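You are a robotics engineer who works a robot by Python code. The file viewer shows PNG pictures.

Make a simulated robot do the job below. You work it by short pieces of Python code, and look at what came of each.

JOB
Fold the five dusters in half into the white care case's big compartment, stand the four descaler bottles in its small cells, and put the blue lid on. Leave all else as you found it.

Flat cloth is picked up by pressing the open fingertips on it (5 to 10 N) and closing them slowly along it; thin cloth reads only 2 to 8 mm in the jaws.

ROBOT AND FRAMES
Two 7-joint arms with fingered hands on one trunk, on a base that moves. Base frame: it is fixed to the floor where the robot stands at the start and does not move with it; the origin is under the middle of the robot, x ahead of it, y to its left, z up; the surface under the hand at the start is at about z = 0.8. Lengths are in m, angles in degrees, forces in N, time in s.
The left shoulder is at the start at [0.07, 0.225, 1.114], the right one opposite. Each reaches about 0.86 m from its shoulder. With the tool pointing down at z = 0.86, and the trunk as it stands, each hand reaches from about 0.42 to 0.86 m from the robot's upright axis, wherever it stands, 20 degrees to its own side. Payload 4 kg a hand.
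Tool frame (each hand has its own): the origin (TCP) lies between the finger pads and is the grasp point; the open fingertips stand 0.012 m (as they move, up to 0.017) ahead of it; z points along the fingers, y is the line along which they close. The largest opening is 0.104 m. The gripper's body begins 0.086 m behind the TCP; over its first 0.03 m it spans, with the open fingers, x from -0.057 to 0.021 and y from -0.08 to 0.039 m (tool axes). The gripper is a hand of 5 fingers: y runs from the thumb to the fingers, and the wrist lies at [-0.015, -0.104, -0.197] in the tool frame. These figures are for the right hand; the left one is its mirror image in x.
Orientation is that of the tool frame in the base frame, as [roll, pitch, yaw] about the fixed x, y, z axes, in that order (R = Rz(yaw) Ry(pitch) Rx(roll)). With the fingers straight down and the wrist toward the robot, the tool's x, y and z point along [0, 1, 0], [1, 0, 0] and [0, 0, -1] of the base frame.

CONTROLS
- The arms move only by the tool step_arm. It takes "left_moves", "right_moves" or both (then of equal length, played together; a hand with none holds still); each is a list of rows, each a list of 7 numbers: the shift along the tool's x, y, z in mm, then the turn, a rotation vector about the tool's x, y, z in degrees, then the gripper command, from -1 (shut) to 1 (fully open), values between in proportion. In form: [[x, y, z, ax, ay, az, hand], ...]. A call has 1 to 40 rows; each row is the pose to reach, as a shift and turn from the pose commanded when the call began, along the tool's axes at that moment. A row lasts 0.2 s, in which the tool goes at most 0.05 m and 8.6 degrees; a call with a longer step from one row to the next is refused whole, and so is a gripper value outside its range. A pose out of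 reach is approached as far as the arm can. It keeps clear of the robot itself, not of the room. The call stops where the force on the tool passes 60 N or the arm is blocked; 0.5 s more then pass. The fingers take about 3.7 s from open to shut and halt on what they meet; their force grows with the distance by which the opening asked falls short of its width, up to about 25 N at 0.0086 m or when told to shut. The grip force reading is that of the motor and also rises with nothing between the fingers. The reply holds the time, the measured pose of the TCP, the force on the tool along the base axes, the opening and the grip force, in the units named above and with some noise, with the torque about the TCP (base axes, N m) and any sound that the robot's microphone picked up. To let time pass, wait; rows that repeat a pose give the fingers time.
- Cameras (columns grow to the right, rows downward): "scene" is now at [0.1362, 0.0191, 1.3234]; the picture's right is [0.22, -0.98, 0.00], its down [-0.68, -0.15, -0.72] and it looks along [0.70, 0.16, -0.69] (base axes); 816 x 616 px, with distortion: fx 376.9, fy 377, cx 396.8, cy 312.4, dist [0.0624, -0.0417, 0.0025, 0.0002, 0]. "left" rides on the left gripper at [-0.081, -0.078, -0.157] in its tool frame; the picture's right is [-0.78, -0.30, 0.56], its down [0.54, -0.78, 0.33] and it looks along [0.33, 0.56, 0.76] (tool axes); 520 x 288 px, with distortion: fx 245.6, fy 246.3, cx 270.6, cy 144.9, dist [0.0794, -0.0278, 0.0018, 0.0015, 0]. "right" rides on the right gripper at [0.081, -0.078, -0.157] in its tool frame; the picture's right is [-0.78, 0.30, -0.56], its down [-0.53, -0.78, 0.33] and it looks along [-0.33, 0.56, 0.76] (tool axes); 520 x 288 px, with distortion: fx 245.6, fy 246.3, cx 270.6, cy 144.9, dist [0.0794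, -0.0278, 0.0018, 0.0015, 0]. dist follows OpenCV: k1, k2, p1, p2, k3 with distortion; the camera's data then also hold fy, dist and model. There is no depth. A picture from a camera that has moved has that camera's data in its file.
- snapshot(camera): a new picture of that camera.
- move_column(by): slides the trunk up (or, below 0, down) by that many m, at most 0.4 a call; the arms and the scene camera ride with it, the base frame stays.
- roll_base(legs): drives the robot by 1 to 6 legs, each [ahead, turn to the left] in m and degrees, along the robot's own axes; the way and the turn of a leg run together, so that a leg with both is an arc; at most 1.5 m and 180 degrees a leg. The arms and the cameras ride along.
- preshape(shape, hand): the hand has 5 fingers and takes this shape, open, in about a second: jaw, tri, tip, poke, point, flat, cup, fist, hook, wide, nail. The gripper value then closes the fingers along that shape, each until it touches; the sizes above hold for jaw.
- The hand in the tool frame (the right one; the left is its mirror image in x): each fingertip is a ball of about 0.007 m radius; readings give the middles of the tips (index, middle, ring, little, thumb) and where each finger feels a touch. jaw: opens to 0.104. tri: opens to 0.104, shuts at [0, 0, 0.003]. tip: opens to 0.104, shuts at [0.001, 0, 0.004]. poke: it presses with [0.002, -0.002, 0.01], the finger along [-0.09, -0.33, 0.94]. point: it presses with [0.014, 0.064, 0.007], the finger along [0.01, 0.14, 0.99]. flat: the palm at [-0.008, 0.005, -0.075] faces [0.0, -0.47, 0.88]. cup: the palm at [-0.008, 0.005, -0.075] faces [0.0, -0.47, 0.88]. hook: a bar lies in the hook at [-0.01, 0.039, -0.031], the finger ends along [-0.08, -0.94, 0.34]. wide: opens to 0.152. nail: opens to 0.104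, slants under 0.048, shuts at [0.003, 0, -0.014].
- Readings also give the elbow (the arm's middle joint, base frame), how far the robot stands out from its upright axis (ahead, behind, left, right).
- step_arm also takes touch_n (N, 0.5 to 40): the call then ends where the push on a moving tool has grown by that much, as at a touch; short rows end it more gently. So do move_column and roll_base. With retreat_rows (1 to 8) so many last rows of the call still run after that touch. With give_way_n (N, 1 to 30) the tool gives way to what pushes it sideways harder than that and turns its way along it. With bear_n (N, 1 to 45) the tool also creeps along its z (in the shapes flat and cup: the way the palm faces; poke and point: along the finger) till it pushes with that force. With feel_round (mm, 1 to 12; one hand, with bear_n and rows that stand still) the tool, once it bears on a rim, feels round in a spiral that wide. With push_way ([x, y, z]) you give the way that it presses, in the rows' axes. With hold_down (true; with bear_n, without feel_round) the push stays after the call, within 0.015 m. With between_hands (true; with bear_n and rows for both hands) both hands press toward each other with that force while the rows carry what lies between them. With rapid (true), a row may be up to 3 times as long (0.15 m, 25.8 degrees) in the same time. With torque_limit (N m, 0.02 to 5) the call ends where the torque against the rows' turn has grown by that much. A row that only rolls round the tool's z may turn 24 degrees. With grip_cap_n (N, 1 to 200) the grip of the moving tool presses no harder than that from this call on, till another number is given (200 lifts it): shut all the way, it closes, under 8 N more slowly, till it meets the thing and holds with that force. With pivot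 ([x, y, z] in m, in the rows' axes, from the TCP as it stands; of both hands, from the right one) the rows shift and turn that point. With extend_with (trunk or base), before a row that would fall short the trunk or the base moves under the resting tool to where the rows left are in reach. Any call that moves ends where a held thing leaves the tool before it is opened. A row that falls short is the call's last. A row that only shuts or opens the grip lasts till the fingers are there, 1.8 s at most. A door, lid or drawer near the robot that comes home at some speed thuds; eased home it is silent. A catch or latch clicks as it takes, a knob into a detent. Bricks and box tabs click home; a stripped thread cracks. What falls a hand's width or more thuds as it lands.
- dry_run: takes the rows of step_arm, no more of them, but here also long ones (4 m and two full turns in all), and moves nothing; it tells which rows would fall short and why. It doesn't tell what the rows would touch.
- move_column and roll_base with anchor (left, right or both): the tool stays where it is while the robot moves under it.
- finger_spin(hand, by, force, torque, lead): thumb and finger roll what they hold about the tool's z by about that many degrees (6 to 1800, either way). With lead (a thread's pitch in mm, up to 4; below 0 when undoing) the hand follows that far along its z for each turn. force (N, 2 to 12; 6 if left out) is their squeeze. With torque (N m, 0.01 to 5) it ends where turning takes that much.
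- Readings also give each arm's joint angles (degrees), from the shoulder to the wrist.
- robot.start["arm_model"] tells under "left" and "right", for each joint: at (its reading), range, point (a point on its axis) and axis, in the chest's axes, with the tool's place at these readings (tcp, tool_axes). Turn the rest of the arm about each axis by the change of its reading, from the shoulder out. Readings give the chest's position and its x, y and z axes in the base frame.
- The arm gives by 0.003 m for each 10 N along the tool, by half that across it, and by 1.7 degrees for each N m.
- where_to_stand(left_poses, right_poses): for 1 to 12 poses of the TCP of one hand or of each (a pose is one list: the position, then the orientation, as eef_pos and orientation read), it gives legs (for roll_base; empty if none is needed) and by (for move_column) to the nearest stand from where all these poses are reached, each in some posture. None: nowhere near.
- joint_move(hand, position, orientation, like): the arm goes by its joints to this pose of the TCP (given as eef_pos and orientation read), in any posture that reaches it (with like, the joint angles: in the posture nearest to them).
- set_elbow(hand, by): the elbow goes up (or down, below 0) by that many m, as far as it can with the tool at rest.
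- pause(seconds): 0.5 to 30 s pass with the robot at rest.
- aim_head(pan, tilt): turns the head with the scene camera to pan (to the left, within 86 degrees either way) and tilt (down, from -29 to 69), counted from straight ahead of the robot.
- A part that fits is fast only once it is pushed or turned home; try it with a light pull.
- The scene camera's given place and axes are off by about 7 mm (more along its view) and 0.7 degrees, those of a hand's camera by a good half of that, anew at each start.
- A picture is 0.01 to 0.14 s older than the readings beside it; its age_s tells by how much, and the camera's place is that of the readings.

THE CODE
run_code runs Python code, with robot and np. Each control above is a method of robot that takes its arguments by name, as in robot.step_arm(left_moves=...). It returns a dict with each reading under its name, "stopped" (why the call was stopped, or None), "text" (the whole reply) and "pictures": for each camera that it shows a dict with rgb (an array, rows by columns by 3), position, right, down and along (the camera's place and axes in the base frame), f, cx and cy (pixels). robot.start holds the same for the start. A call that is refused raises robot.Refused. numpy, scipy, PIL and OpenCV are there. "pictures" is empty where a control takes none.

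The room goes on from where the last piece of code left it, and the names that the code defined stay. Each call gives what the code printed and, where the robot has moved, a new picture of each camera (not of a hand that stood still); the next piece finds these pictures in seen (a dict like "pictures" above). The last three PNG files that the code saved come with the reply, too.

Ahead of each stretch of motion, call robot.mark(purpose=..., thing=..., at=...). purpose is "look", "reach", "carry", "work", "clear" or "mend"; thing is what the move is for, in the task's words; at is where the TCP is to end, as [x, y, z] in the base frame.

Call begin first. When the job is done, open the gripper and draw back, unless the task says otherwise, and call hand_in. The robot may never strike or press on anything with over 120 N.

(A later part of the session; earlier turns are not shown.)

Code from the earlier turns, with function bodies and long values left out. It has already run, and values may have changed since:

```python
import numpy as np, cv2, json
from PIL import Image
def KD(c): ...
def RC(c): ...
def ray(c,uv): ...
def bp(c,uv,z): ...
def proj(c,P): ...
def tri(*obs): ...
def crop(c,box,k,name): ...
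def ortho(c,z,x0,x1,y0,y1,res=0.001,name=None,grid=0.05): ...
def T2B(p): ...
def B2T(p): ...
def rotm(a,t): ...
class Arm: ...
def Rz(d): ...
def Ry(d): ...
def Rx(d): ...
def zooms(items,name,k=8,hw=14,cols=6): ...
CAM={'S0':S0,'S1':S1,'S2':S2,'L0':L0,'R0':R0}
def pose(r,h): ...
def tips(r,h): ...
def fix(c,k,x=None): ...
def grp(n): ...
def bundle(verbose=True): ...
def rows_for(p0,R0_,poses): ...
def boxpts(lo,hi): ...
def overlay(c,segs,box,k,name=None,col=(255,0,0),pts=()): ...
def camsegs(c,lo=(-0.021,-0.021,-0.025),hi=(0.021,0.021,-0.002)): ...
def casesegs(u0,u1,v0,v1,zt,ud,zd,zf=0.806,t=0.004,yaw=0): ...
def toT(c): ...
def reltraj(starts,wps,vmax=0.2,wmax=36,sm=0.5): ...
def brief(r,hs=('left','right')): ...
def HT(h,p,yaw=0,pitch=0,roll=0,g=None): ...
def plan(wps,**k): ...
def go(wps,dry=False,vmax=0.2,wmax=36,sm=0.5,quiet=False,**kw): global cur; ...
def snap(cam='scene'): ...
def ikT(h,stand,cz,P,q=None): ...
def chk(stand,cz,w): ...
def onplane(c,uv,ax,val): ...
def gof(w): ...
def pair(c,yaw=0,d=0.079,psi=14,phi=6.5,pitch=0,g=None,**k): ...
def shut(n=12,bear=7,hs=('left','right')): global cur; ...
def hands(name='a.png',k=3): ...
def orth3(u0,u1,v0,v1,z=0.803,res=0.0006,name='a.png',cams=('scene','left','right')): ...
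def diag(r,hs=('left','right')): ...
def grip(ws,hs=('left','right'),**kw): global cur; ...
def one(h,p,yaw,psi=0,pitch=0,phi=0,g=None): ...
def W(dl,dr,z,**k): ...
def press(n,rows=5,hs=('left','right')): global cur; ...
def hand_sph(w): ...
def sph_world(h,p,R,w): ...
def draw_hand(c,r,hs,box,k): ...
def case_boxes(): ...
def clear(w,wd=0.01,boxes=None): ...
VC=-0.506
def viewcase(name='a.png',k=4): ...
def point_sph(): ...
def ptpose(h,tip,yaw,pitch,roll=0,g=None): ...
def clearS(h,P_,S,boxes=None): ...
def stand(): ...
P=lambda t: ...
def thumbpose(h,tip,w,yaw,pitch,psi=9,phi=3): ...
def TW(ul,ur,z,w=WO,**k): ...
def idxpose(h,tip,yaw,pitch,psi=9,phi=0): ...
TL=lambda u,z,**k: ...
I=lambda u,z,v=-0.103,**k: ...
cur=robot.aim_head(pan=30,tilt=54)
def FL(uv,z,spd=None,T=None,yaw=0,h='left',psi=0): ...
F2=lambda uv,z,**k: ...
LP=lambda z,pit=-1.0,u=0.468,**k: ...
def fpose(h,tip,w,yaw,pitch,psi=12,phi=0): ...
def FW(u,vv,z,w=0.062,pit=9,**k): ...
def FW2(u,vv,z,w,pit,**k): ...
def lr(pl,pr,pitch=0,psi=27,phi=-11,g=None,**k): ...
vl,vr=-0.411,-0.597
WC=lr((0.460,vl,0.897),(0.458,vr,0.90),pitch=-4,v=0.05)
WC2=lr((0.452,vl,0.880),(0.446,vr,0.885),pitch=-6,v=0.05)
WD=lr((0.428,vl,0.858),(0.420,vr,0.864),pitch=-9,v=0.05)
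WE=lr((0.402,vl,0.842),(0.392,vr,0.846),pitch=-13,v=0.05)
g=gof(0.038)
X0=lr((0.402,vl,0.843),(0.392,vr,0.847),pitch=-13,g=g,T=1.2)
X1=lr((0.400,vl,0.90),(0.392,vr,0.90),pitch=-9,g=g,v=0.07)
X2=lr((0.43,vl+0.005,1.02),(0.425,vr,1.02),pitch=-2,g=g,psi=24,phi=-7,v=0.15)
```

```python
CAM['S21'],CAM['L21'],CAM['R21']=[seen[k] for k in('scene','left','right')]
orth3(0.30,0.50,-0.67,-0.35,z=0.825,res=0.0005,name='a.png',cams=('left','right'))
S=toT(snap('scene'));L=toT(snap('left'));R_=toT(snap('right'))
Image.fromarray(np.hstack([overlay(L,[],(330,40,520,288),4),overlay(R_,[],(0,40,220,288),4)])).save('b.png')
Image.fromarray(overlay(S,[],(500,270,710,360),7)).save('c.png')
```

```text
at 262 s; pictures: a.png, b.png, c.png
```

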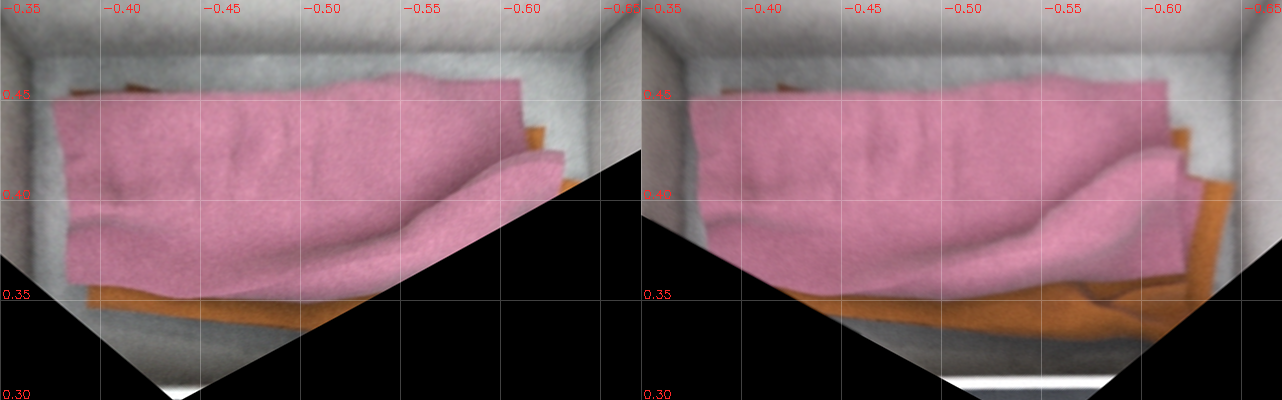

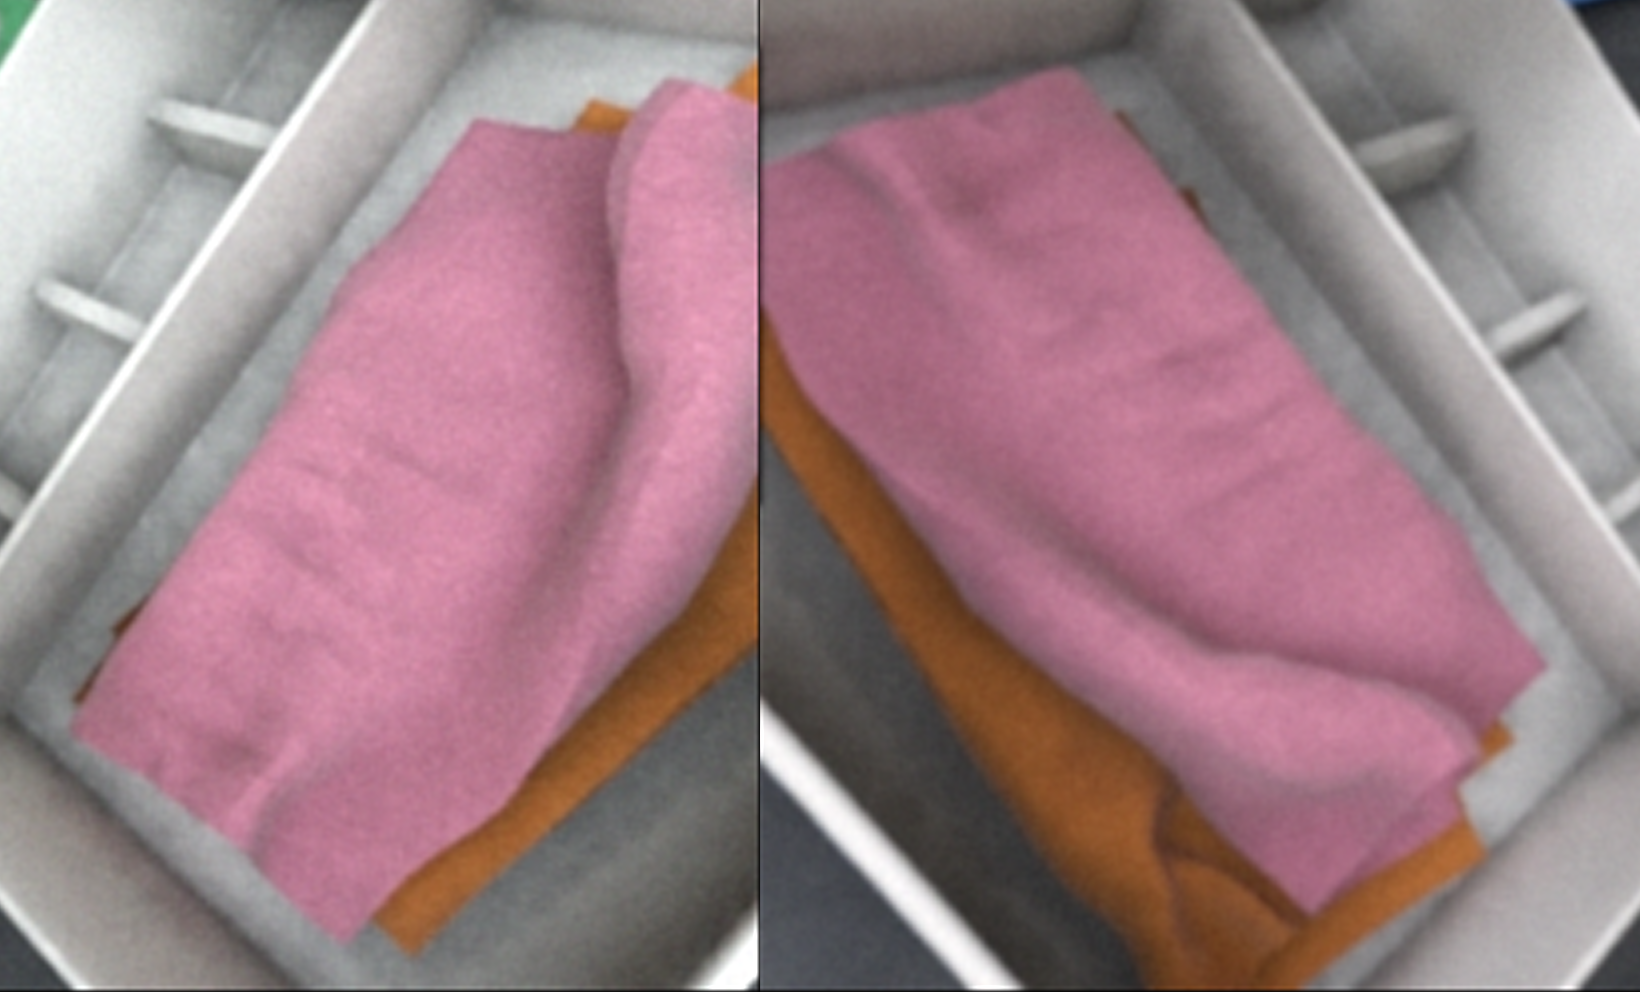

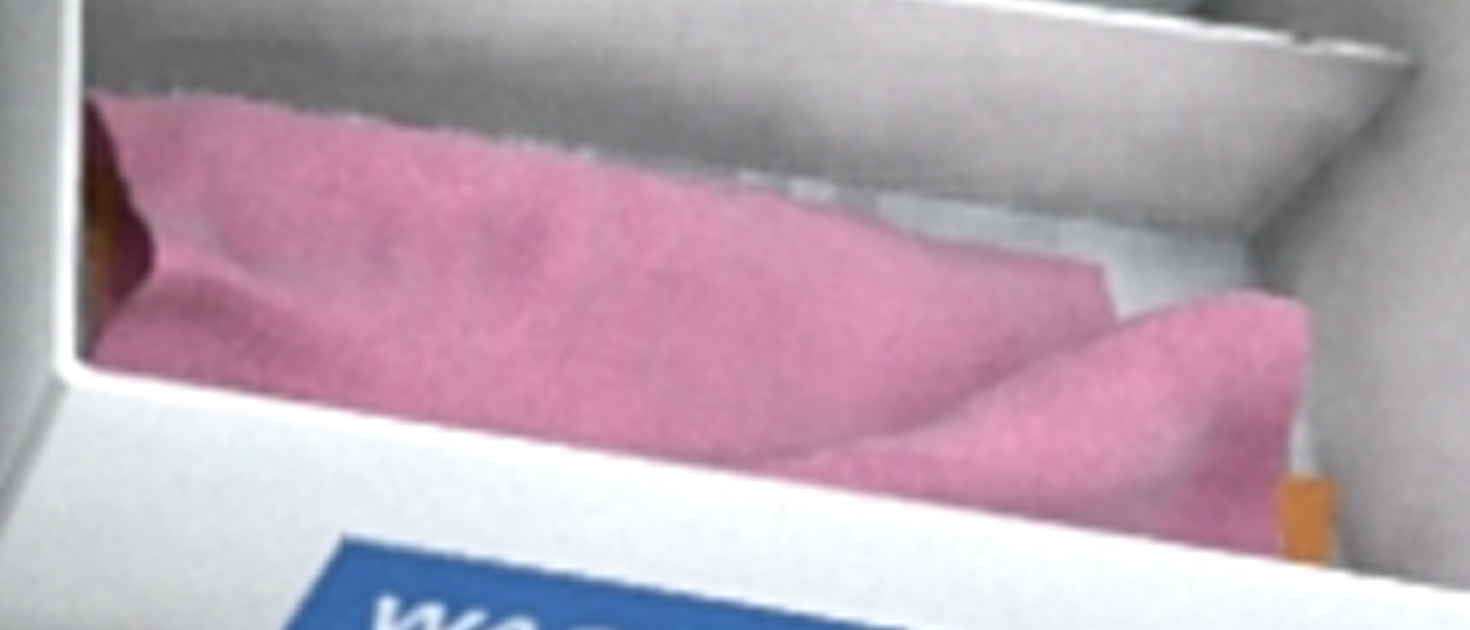

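```python
print('crest end',tri((S,(686.9,314.3)),(L,(497,60)),(R_,(180,227.5))))
print('top R corner',tri((S,(657.4,308)),(L,(330+477/4,40+120/4)),(R_,((1547-760)/4,40+667/4))))
print('top L corner',tri((S,(512.8,283.2)),(L,(330+73/4,40+730/4)),(R_,((1073-760)/4,40+68/4))))
print('orange top R corner',tri((L,(330+592/4,40+101/4)),(R_,((1512-760)/4,40+742/4))))
print('pink bottom corner',onplane(R_,[((1465-760)/4,40+815/4)],2,0.812),'fold R',onplane(R_,[((1315-760)/4,40+912/4)],2,0.825))
# crest line from scene silhouette & left cam far silhouette
for uv in [(1240,293),(1150,310),(1050,355),(950,410),(850,447)]:
    q=(500+uv[0]/7,270+uv[1]/7)
    print([tuple(np.round(onplane(S,[q],2,z)[0],3)) for z in(0.85,0.86,0.87)])
for uv in [(625,125),(607,190),(620,300),(632,380),(600,460)]:
    q=(330+uv[0]/4,40+uv[1]/4)
    print('L',[np.round(onplane(L,[q],2,z)[0],3).tolist() for z in(0.85,0.86,0.87)])
for z in (0.85,0.86,0.87,0.88):
    for pitch in (-5,5,15,25):
        best=None
        for u in np.arange(0.40,0.31,-0.002):
            c_=clear({'right':one('right',(u,-0.59,z),0,psi=10,phi=-8,pitch=pitch)},0.03)
            if c_['near']>=6: best=(round(u,3),c_['R'])
        print(z,pitch,best,end=' | ')
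    print()
```

```text
crest end (array([ 0.4087, -0.6096,  0.8693]), [0.0019, 0.0002, 0.0017])
top R corner (array([ 0.4678, -0.6171,  0.8061]), [0.0001, 0.0003, 0.0002])
top L corner (array([ 0.445 , -0.3807,  0.8373]), [0.0003, 0.0009, 0.0011])
orange top R corner (array([ 0.4408, -0.6281,  0.8107]), [0.0005, 0.0005])
pink bottom corner [[ 0.4142 -0.6353  0.812 ]] fold R [[ 0.3651 -0.6219  0.825 ]]
[(np.float64(0.426), np.float64(-0.613), np.float64(0.85)), (np.float64(0.417), np.float64(-0.606), np.float64(0.86)), (np.float64(0.408), np.float64(-0.598), np.float64(0.87))]
[(np.float64(0.418), np.float64(-0.594), np.float64(0.85)), (np.float64(0.409), np.float64(-0.587), np.float64(0.86)), (np.float64(0.4), np.float64(-0.58), np.float64(0.87))]
[(np.float64(0.401), np.float64(-0.572), np.float64(0.85)), (np.float64(0.393), np.float64(-0.565), np.float64(0.86)), (np.float64(0.384), np.float64(-0.559), np.float64(0.87))]
[(np.float64(0.383), np.float64(-0.55), np.float64(0.85)), (np.float64(0.375), np.float64(-0.543), np.float64(0.86)), (np.float64(0.367), np.float64(-0.537), np.float64(0.87))]
[(np.float64(0.369), np.float64(-0.529), np.float64(0.85)), (np.float64(0.361), np.float64(-0.523), np.float64(0.86)), (np.float64(0.354), np.float64(-0.517), np.float64(0.87))]
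L [[0.417, -0.606, 0.85], [0.414, -0.601, 0.86], [0.41, -0.597, 0.87]]
L [[0.411, -0.588, 0.85], [0.408, -0.584, 0.86], [0.405, -0.581, 0.87]]
L [[0.393, -0.563, 0.85], [0.39, -0.56, 0.86], [0.388, -0.557, 0.87]]
L [[0.381, -0.545, 0.85], [0.378, -0.543, 0.86], [0.376, -0.54, 0.87]]
L [[0.375, -0.525, 0.85], [0.373, -0.523, 0.86], [0.371, -0.521, 0.87]]
0.85 -5 (np.float64(0.376), 15) | 0.85 5 (np.float64(0.368), 15) | 0.85 15 (np.float64(0.36), 15) | 0.85 25 (np.float64(0.356), 15) | 
0.86 -5 (np.float64(0.376), 15) | 0.86 5 (np.float64(0.31), 15) | 0.86 15 (np.float64(0.36), 15) | 0.86 25 (np.float64(0.356), 15) | 
0.87 -5 (np.float64(0.31), 15) | 0.87 5 (np.float64(0.31), 15) | 0.87 15 (np.float64(0.31), 15) | 0.87 25 (np.float64(0.356), 15) | 
0.88 -5 (np.float64(0.31), 15) | 0.88 5 (np.float64(0.31), 15) | 0.88 15 (np.float64(0.31), 15) | 0.88 25 (np.float64(0.31), 15) |
at 262 s; pictures: none, as the robot has not moved
```

```python
def r1(p,pitch=0,psi=22,phi=-8,g=None,**k): return dict(right=one('right',p,0,psi=psi,phi=phi,pitch=pitch,g=g),**k)
Lk=one('left',(0.43,-0.37,1.04),0,psi=22,phi=-5,pitch=-1,g=gof(0.05))
R1=r1((0.402,-0.588,0.905),pitch=-2,g=gof(0.052));R1['left']=Lk
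R2=r1((0.399,-0.588,0.850),pitch=-2,g=gof(0.052),v=0.06);R2['left']=Lk
for w in (R1,R2): print(clear(w,0.052))
robot.mark(purpose='mend',thing='pink duster',at=list(map(float,R2['right'][0])))
go([R1,R2],sm=.3)
viewcase('a.png',4);hands('b.png',2)
```

```text
{'near': 37, 'far': 86, 'R': 28, 'L': 110, 'div': 49, 'floor': 88, 'hands': 130}
{'near': 29, 'far': 85, 'R': 28, 'L': 110, 'div': 20, 'floor': 33, 'hands': 175}
t 264.0 stopped None base [-0.113 -0.275] -18.1 chest 1.1162
  left [ 0.4303 -0.3699  1.0391] rpy(T) [  5.7  -1.3 -21.6] F [-0.4  1.3 -0.8] w 0.0492 gf 0.0 q [88.5, 27.7, -66.6, 107.4, 56.0, -103.6, 62.5] elb [ 0.35 -0.05  1.12]
  right [ 0.3993 -0.5888  0.8494] rpy(T) [-8.7 -1.8 22.2] F [ 0.5 -1.2  0.7] w 0.0512 gf 0.1 q [79.4, 45.8, -88.9, 103.2, 58.6, -51.5, 23.4] elb [ 0.04 -0.8   1.07]
   left joints allow a turn about the tool's z of: [160.0, -130.0] | right joints allow a turn about the tool's z of: [150.0, -180.0]
at 264 s; pictures: scene, right, left, a.png, b.png
```

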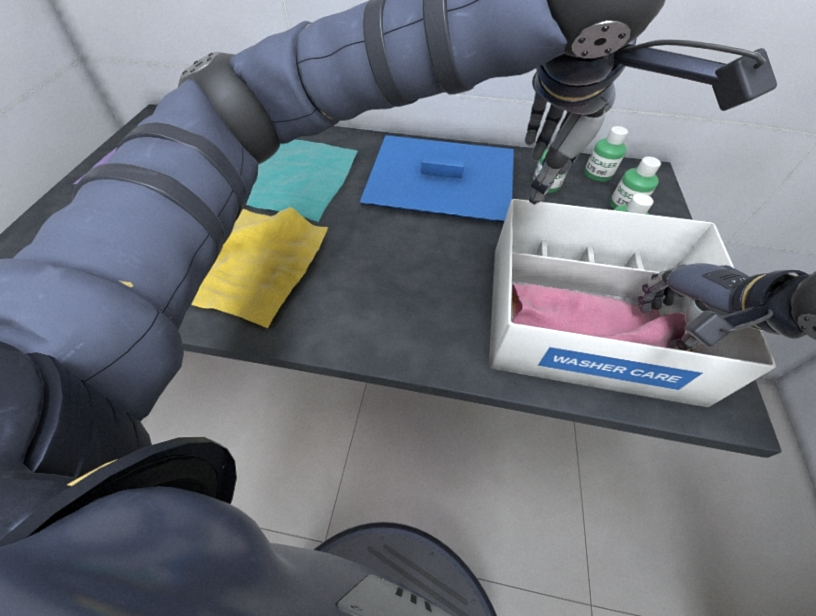

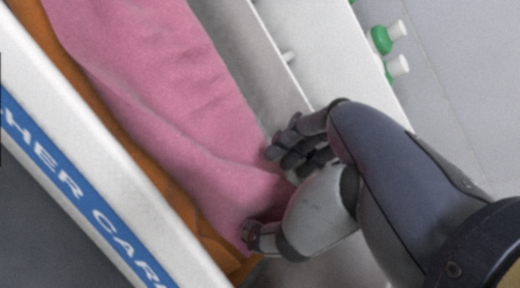

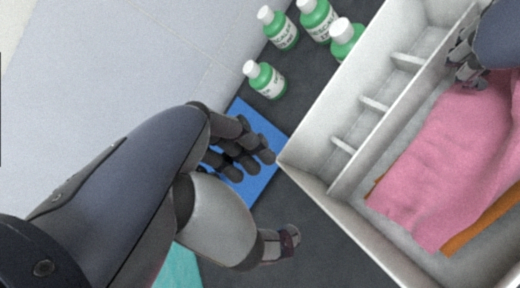

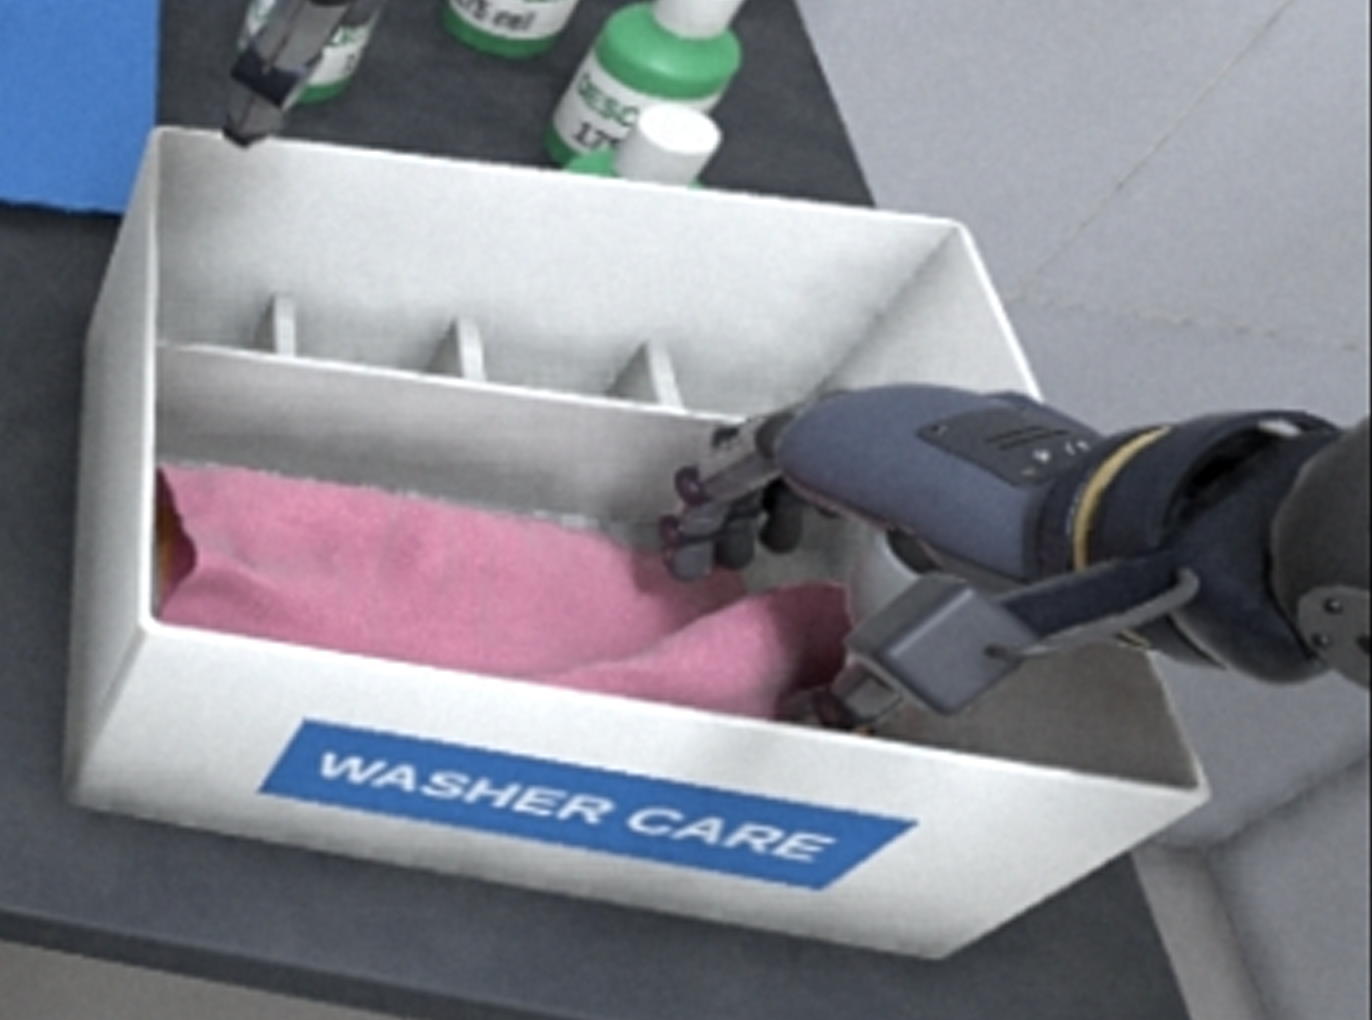

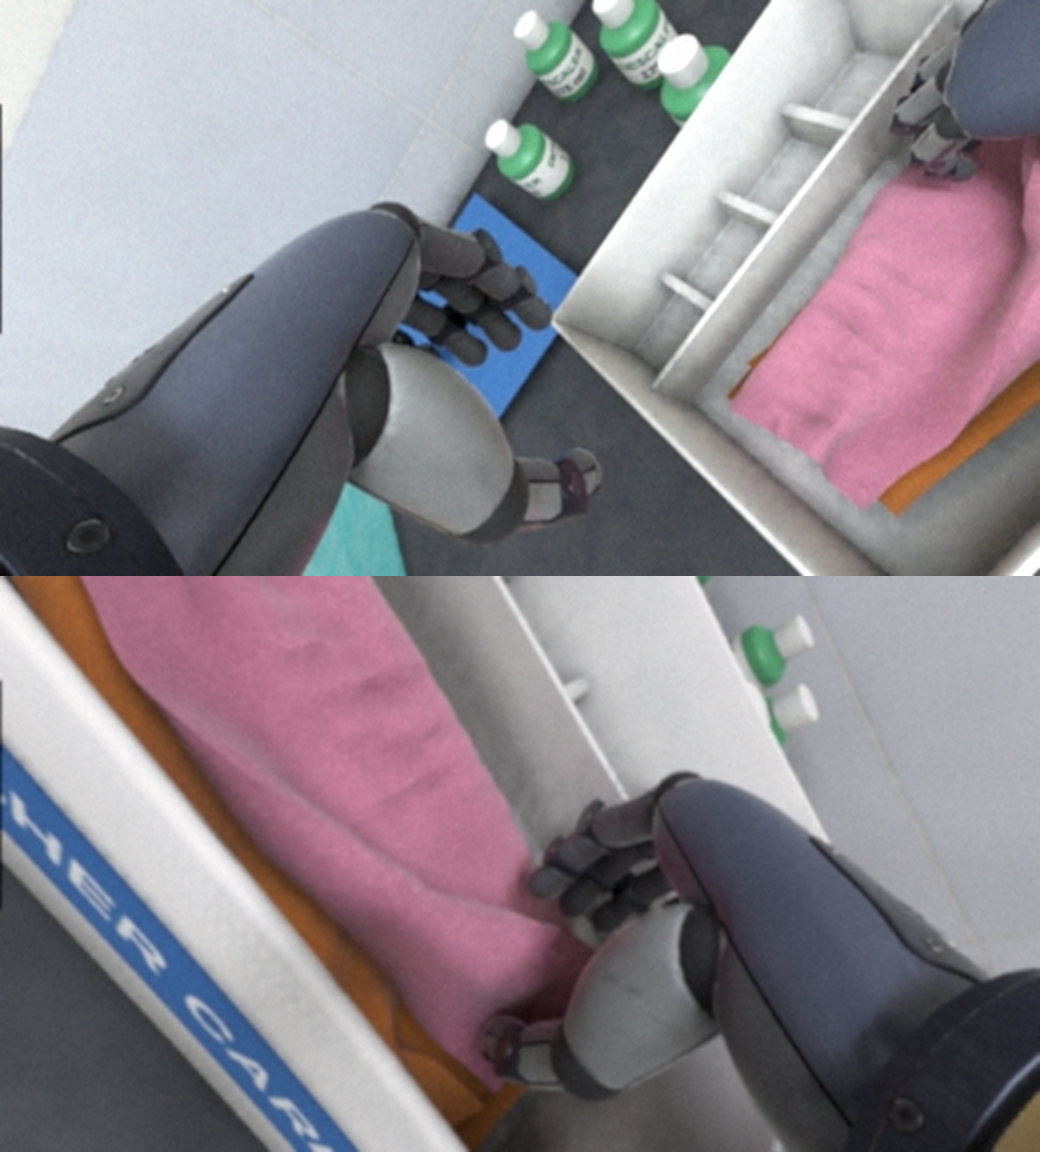

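```python
grip([0.04,0.03,0.02,0.01,0,0],hs=('right',),grip_cap_n=12)
if cur['right_grip_width']>0.003:
    R3=r1((0.425,-0.578,0.895),pitch=-2,v=0.06);R4=r1((0.472,-0.565,0.925),pitch=0,psi=15,phi=-5,v=0.06)
    for w in (R3,R4): print(clear({**w,'left':Lk}))
    go([R3,R4],sm=.3)
viewcase('a.png',4);hands('b.png',2)
```

```text
267.3 None
   right z 0.8497 w 0.0084 gf 12.0 Ftool [-1.4  0.1 -0.5] Mtool [-0.08  0.24 -0.29] tip z [0.8455 0.8497 0.8541 0.8691 0.8478] y [ 0.0088  0.0089  0.0061  0.0087 -0.0073] None
{'near': 66, 'far': 70, 'R': 30, 'L': 111, 'div': 38, 'floor': 78, 'hands': 129}
{'near': 122, 'far': 40, 'R': 43, 'L': 111, 'div': 44, 'floor': 108, 'hands': 97}
t 269.9 stopped None base [-0.113 -0.275] -18.1 chest 1.114
  right [ 0.4721 -0.5648  0.9258] rpy(T) [-5.1 -0.2 14.8] F [-1.5 -0.2 -1.2] w 0.008 gf 12.3 q [88.2, 32.3, -85.6, 86.4, 69.2, -60.5, 23.8] elb [ 0.11 -0.75  1.11]
   right joints allow a turn about the tool's z of: [90.0, -90.0]
at 270 s; pictures: scene, right, a.png, b.png
```

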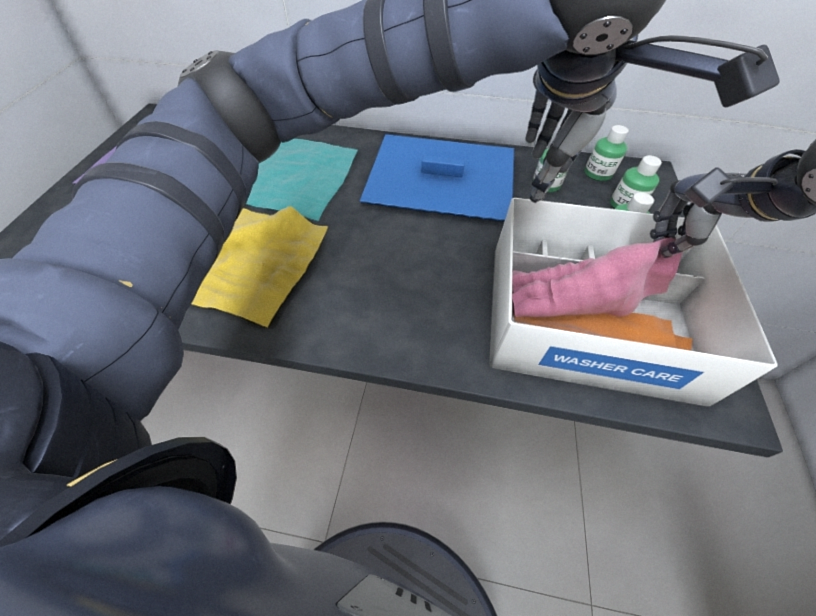

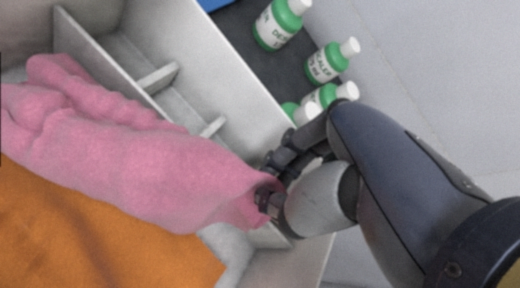

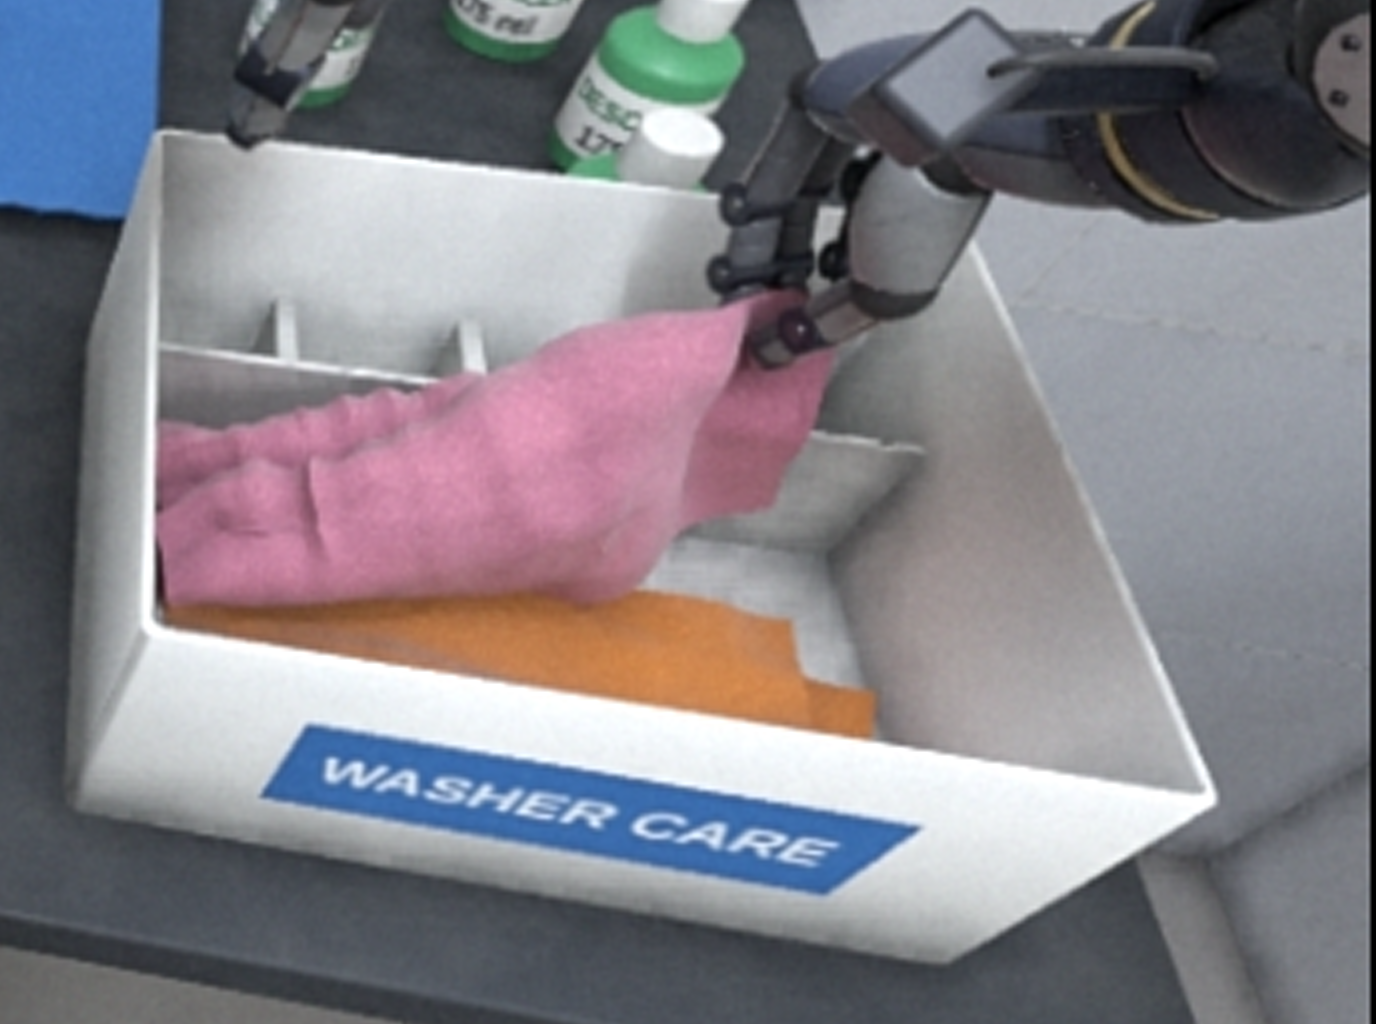

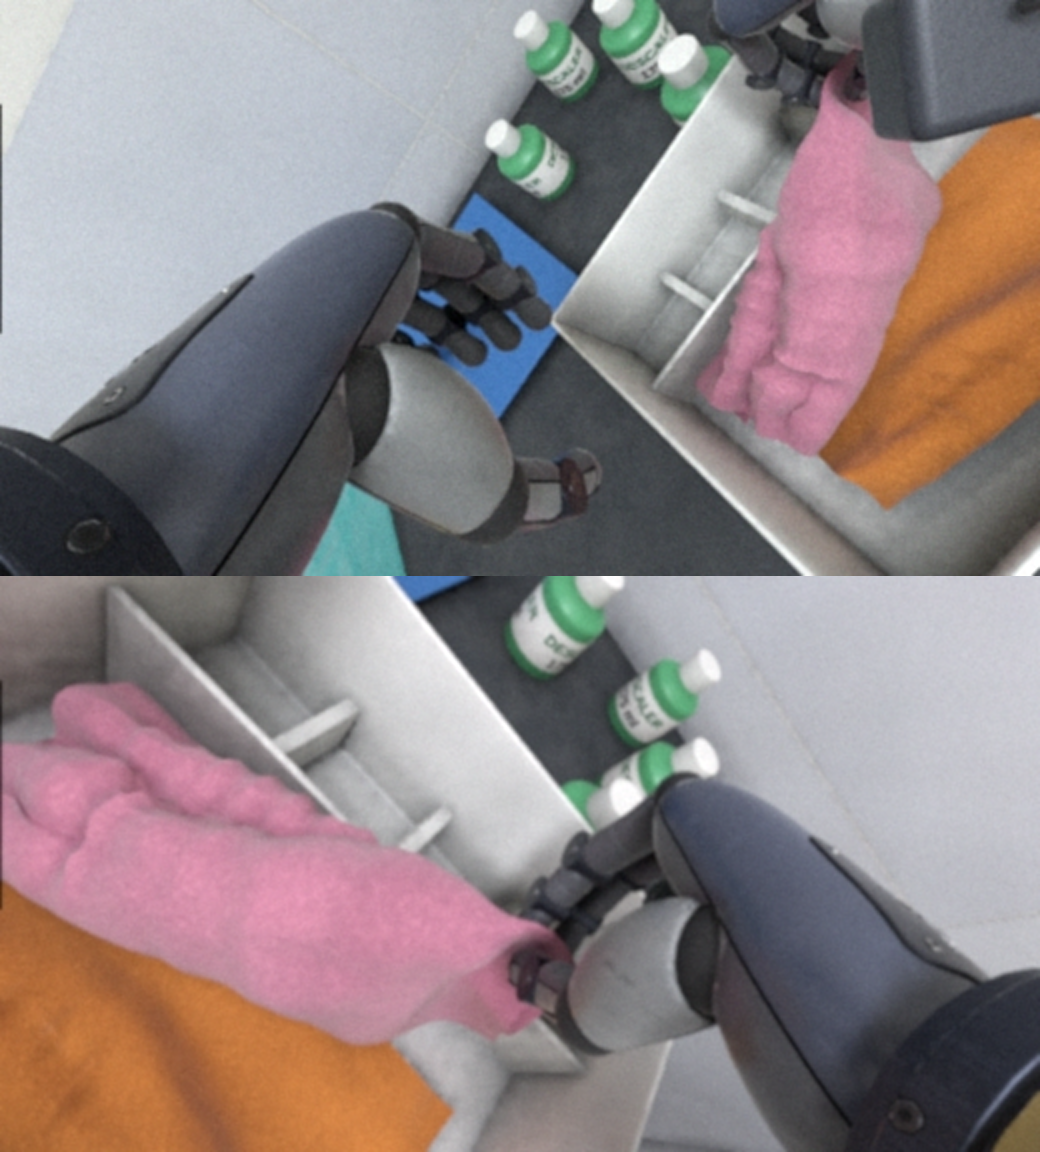

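```python
S=toT(snap('scene'));L=toT(snap('left'));R_=toT(snap('right'))
Image.fromarray(overlay(S,[],(500,230,700,340),8)).save('a.png')
Image.fromarray(overlay(L,[],(330,20,490,260),5)).save('b.png')
Image.fromarray(overlay(R_,[],(0,30,300,260),5)).save('c.png')
```

```text
at 270 s; pictures: a.png, b.png, c.png
```

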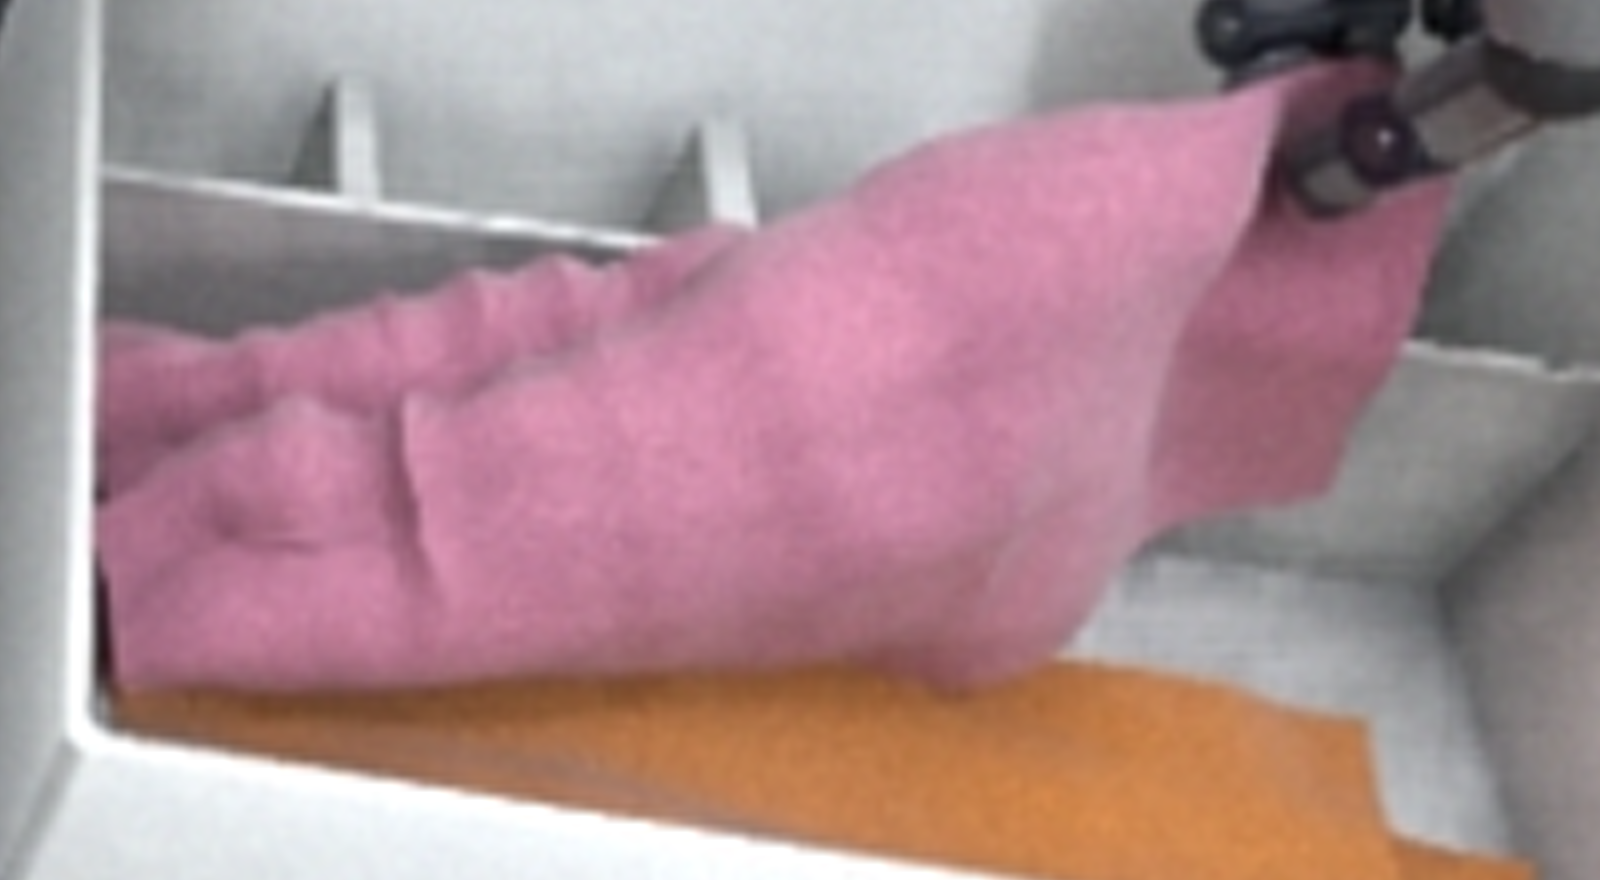

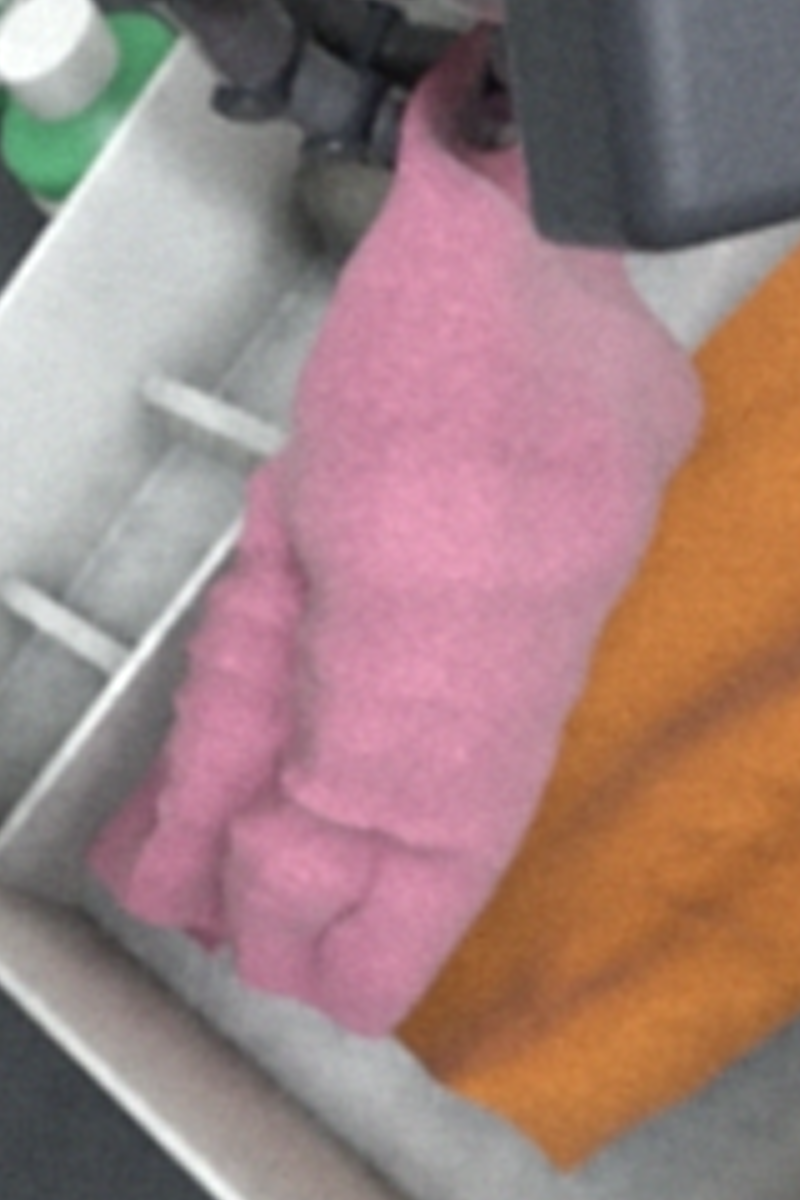

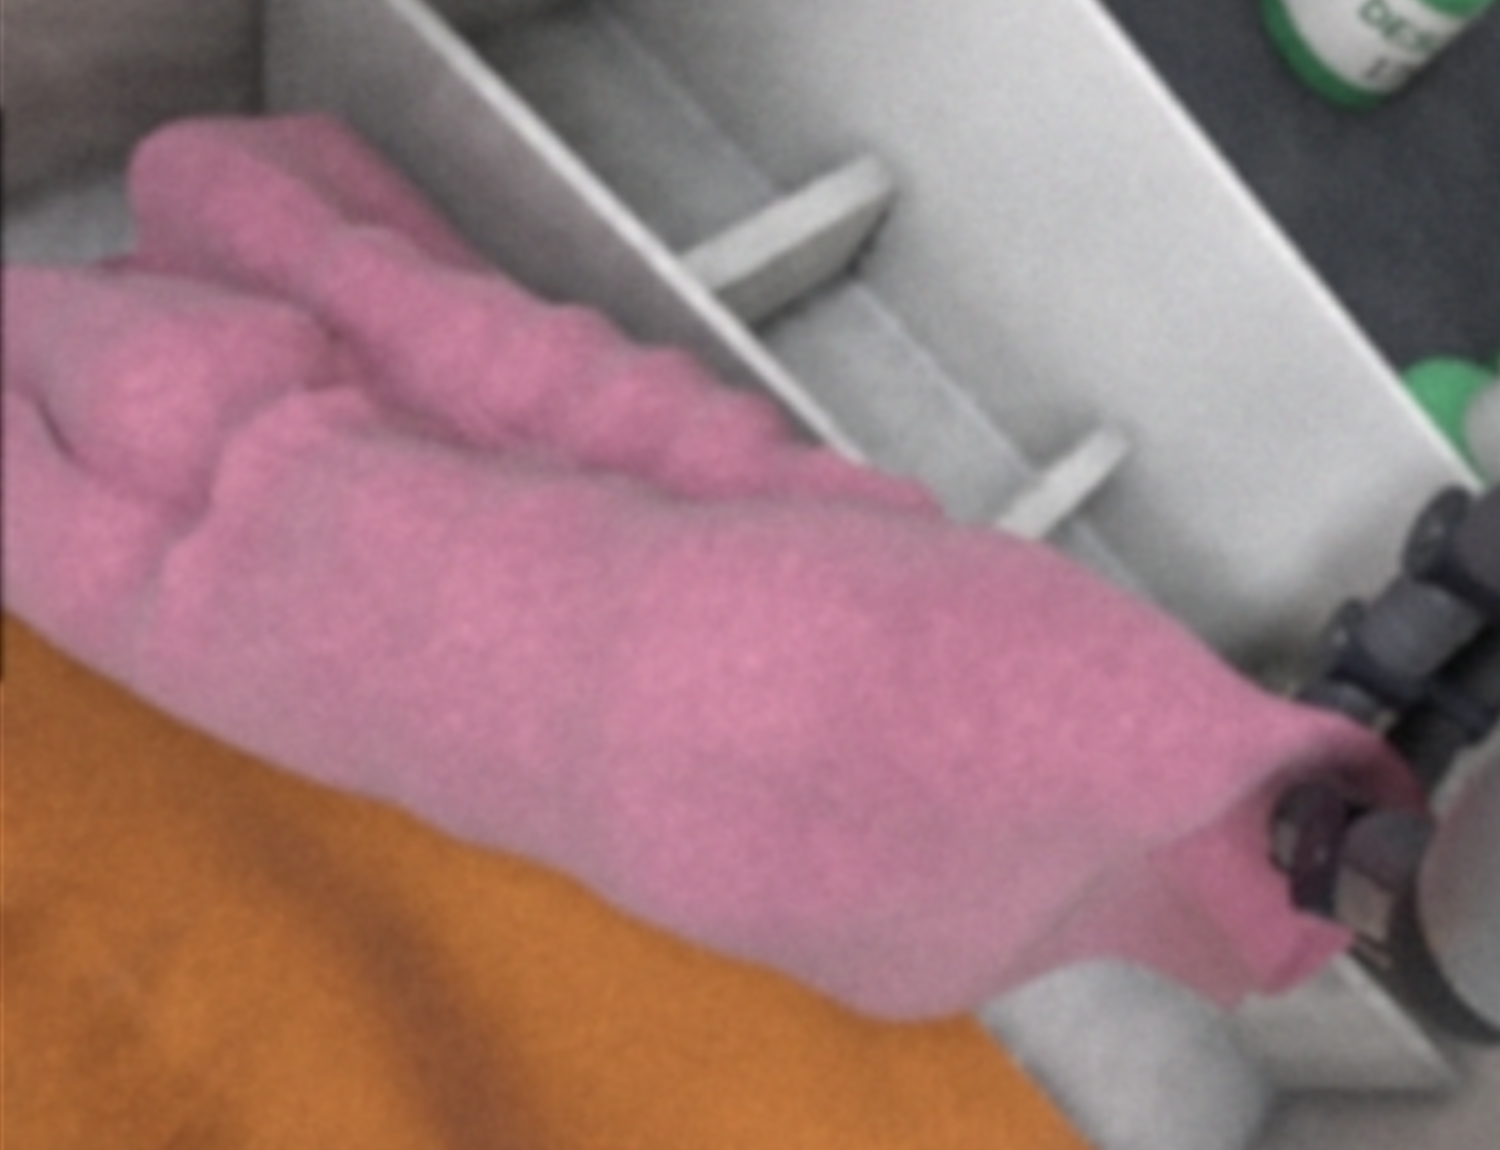

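```python
s_=lambda x,y:(S,(500+x/8,230+y/8));l_=lambda x,y:(L,(330+x/5,20+y/5));r_=lambda x,y:(R_,(x/5,30+y/5))
print('near R corner',tri(s_(1330,490),r_(1235,1008)))
print('bulge R',tri(s_(960,690),r_(910,1020),l_(703,400)))
print('top L corner',tri(l_(90,860),r_(320,115)))
print('hump L',tri(l_(140,915),r_(160,130)))
print('valley L',tri(l_(212,950),r_(105,262)))
print('old ridge',tri(s_(300,400),l_(240,825),r_(315,315)))
print('crease top',tri(s_(408,395),l_(285,780),r_(345,392)))
print('crease bottom',tri(s_(440,600),l_(460,850),r_(165,570)))
print('dimple',tri(s_(215,520),l_(320,945),r_(50,420)))
print('front L',tri(s_(118,685),l_(380,1035)))
print('edge L',tri(s_(100,520),l_(245,980)),tri(s_(100,520),l_(300,1000)))
```

```text
near R corner (array([ 0.4748, -0.6131,  0.8374]), [0.0003, 0.0003])
bulge R (array([ 0.4408, -0.5658,  0.7984]), [0.0066, 0.0033, 0.0033])
top L corner (array([ 0.4763, -0.3761,  0.8285]), [0.0001, 0.0001])
hump L (array([ 0.4524, -0.3747,  0.8373]), [0.0004, 0.0004])
valley L (array([ 0.4419, -0.376 ,  0.8064]), [0.0001, 0.0001])
old ridge (array([ 0.4418, -0.4131,  0.8537]), [0.0005, 0.0016, 0.0013])
crease top (array([ 0.4338, -0.4286,  0.8679]), [0.0002, 0.0005, 0.0004])
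crease bottom (array([ 0.4025, -0.4369,  0.8511]), [0.0033, 0.0018, 0.005])
dimple (array([ 0.4143, -0.4021,  0.8414]), [0.0038, 0.0034, 0.0049])
front L (array([ 0.3955, -0.3891,  0.8158]), [0.0009, 0.0009])
edge L (array([ 0.4217, -0.3803,  0.8339]), [0.0011, 0.0011]) (array([ 0.4097, -0.3822,  0.8434]), [0.0041, 0.0041])
at 270 s; pictures: none, as the robot has not moved
```

```python
def l1(p,pitch=0,psi=22,phi=-8,g=None,**k): return dict(left=one('left',p,0,psi=psi,phi=phi,pitch=pitch,g=g),**k)
Rn=(*pose(cur,'right'),-1)
for psi in (5,12,20):
  for phi in (-4,-8):
    for pitch in (0,5):
        w=l1((0.407,-0.415,0.83),pitch=pitch,psi=psi,phi=phi);w['right']=Rn
        print(psi,phi,pitch,clear(w,0.038),clear(w,0.008)['L'],min(clear({'left':l1((0.407,-0.415,z),pitch=pitch,psi=psi,phi=phi)['left'],'right':Rn},0.038)['hands'] for z in np.arange(0.83,1.04,0.01)))
# orange pleat height from scene silhouette and hand-camera crease
for z in (0.815,0.825,0.835):
    print(z,'S',np.round(onplane(S,[s_(330,745)[1],s_(560,770)[1]],2,z),3).tolist(),'L',np.round(onplane(L,[l_(520,1030)[1],l_(700,900)[1],l_(700,720)[1]],2,z),3).tolist())
```

```text
5 -4 0 {'near': 26, 'far': 32, 'R': 47, 'L': 5, 'div': 17, 'floor': 13, 'hands': 55} 4 9
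5 -4 5 {'near': 37, 'far': 32, 'R': 47, 'L': 5, 'div': 13, 'floor': 11, 'hands': 42} 4 -2
5 -8 0 {'near': 26, 'far': 32, 'R': 47, 'L': 6, 'div': 18, 'floor': 13, 'hands': 47} 5 16
5 -8 5 {'near': 37, 'far': 32, 'R': 47, 'L': 6, 'div': 13, 'floor': 11, 'hands': 33} 5 5
12 -4 0 {'near': 27, 'far': 32, 'R': 47, 'L': 5, 'div': 13, 'floor': 13, 'hands': 63} 5 16
12 -4 5 {'near': 38, 'far': 32, 'R': 47, 'L': 5, 'div': 8, 'floor': 11, 'hands': 52} 5 1
12 -8 0 {'near': 26, 'far': 32, 'R': 47, 'L': 10, 'div': 14, 'floor': 13, 'hands': 55} 7 20
12 -8 5 {'near': 37, 'far': 32, 'R': 47, 'L': 10, 'div': 9, 'floor': 11, 'hands': 42} 7 7
20 -4 0 {'near': 28, 'far': 32, 'R': 47, 'L': 6, 'div': 9, 'floor': 13, 'hands': 71} 6 27
20 -4 5 {'near': 39, 'far': 32, 'R': 47, 'L': 5, 'div': 5, 'floor': 12, 'hands': 59} 5 13
20 -8 0 {'near': 27, 'far': 32, 'R': 47, 'L': 12, 'div': 11, 'floor': 13, 'hands': 64} 10 29
20 -8 5 {'near': 37, 'far': 32, 'R': 47, 'L': 12, 'div': 6, 'floor': 11, 'hands': 53} 10 15
0.815 S [[0.39, -0.43, 0.815], [0.393, -0.473, 0.815]] L [[0.376, -0.41, 0.815], [0.368, -0.458, 0.815], [0.39, -0.494, 0.815]]
0.825 S [[0.382, -0.427, 0.825], [0.385, -0.469, 0.825]] L [[0.374, -0.411, 0.825], [0.366, -0.457, 0.825], [0.388, -0.492, 0.825]]
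0.835 S [[0.374, -0.424, 0.835], [0.377, -0.465, 0.835]] L [[0.373, -0.411, 0.835], [0.365, -0.457, 0.835], [0.386, -0.49, 0.835]]
at 270 s; pictures: none, as the robot has not moved
```

```python
g=gof(0.034)
A1=l1((0.405,-0.408,0.94),pitch=-2,psi=14,phi=-8,g=g)
A2=l1((0.408,-0.414,0.88),pitch=0,psi=12,phi=-8,g=g,v=0.1)
A3=l1((0.409,-0.414,0.831),pitch=3,psi=10,phi=-8,g=g,v=0.05)
tr=go([A1,A2,A3],dry=True,sm=.3)
print([tuple(clear({'left':t,'right':Rn},0.04)[k] for k in('L','hands')) for t in tr['left']])
robot.mark(purpose='mend',thing='pink duster',at=list(map(float,A3['left'][0])))
if min(min(clear({'left':t,'right':Rn},0.04)[k] for k in('L','hands')) for t in tr['left'])>=6:
    go([A1,A2,A3],sm=.3)
viewcase('a.png',4);hands('b.png',2)
```

```text
13 rows; every row is in reach
left fingertips at the last pose, as now bent (base frame): [[0.557, -0.25, 0.825], [0.555, -0.234, 0.827], [0.552, -0.217, 0.833], [0.553, -0.204, 0.847], [0.493, -0.256, 0.83]]
[(98, 85), (69, 59), (44, 37), (27, 27), (12, 26), (8, 32), (9, 38), (9, 37), (9, 37), (8, 38), (8, 40), (8, 43), (8, 44)]
t 272.9 stopped None base [-0.113 -0.275] -18.1 chest 1.1153
  left [ 0.4078 -0.4151  0.8309] rpy(T) [  7.2   3.2 -10. ] F [ 0.4 -0.6 -0.1] w 0.034 gf 0.0 q [71.5, 18.2, -82.5, 99.6, 38.5, -98.1, 81.4] elb [ 0.34 -0.1   1.02]
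   left joints allow a turn about the tool's z of: [180.0, -80.0]
at 273 s; pictures: scene, left, a.png, b.png
```

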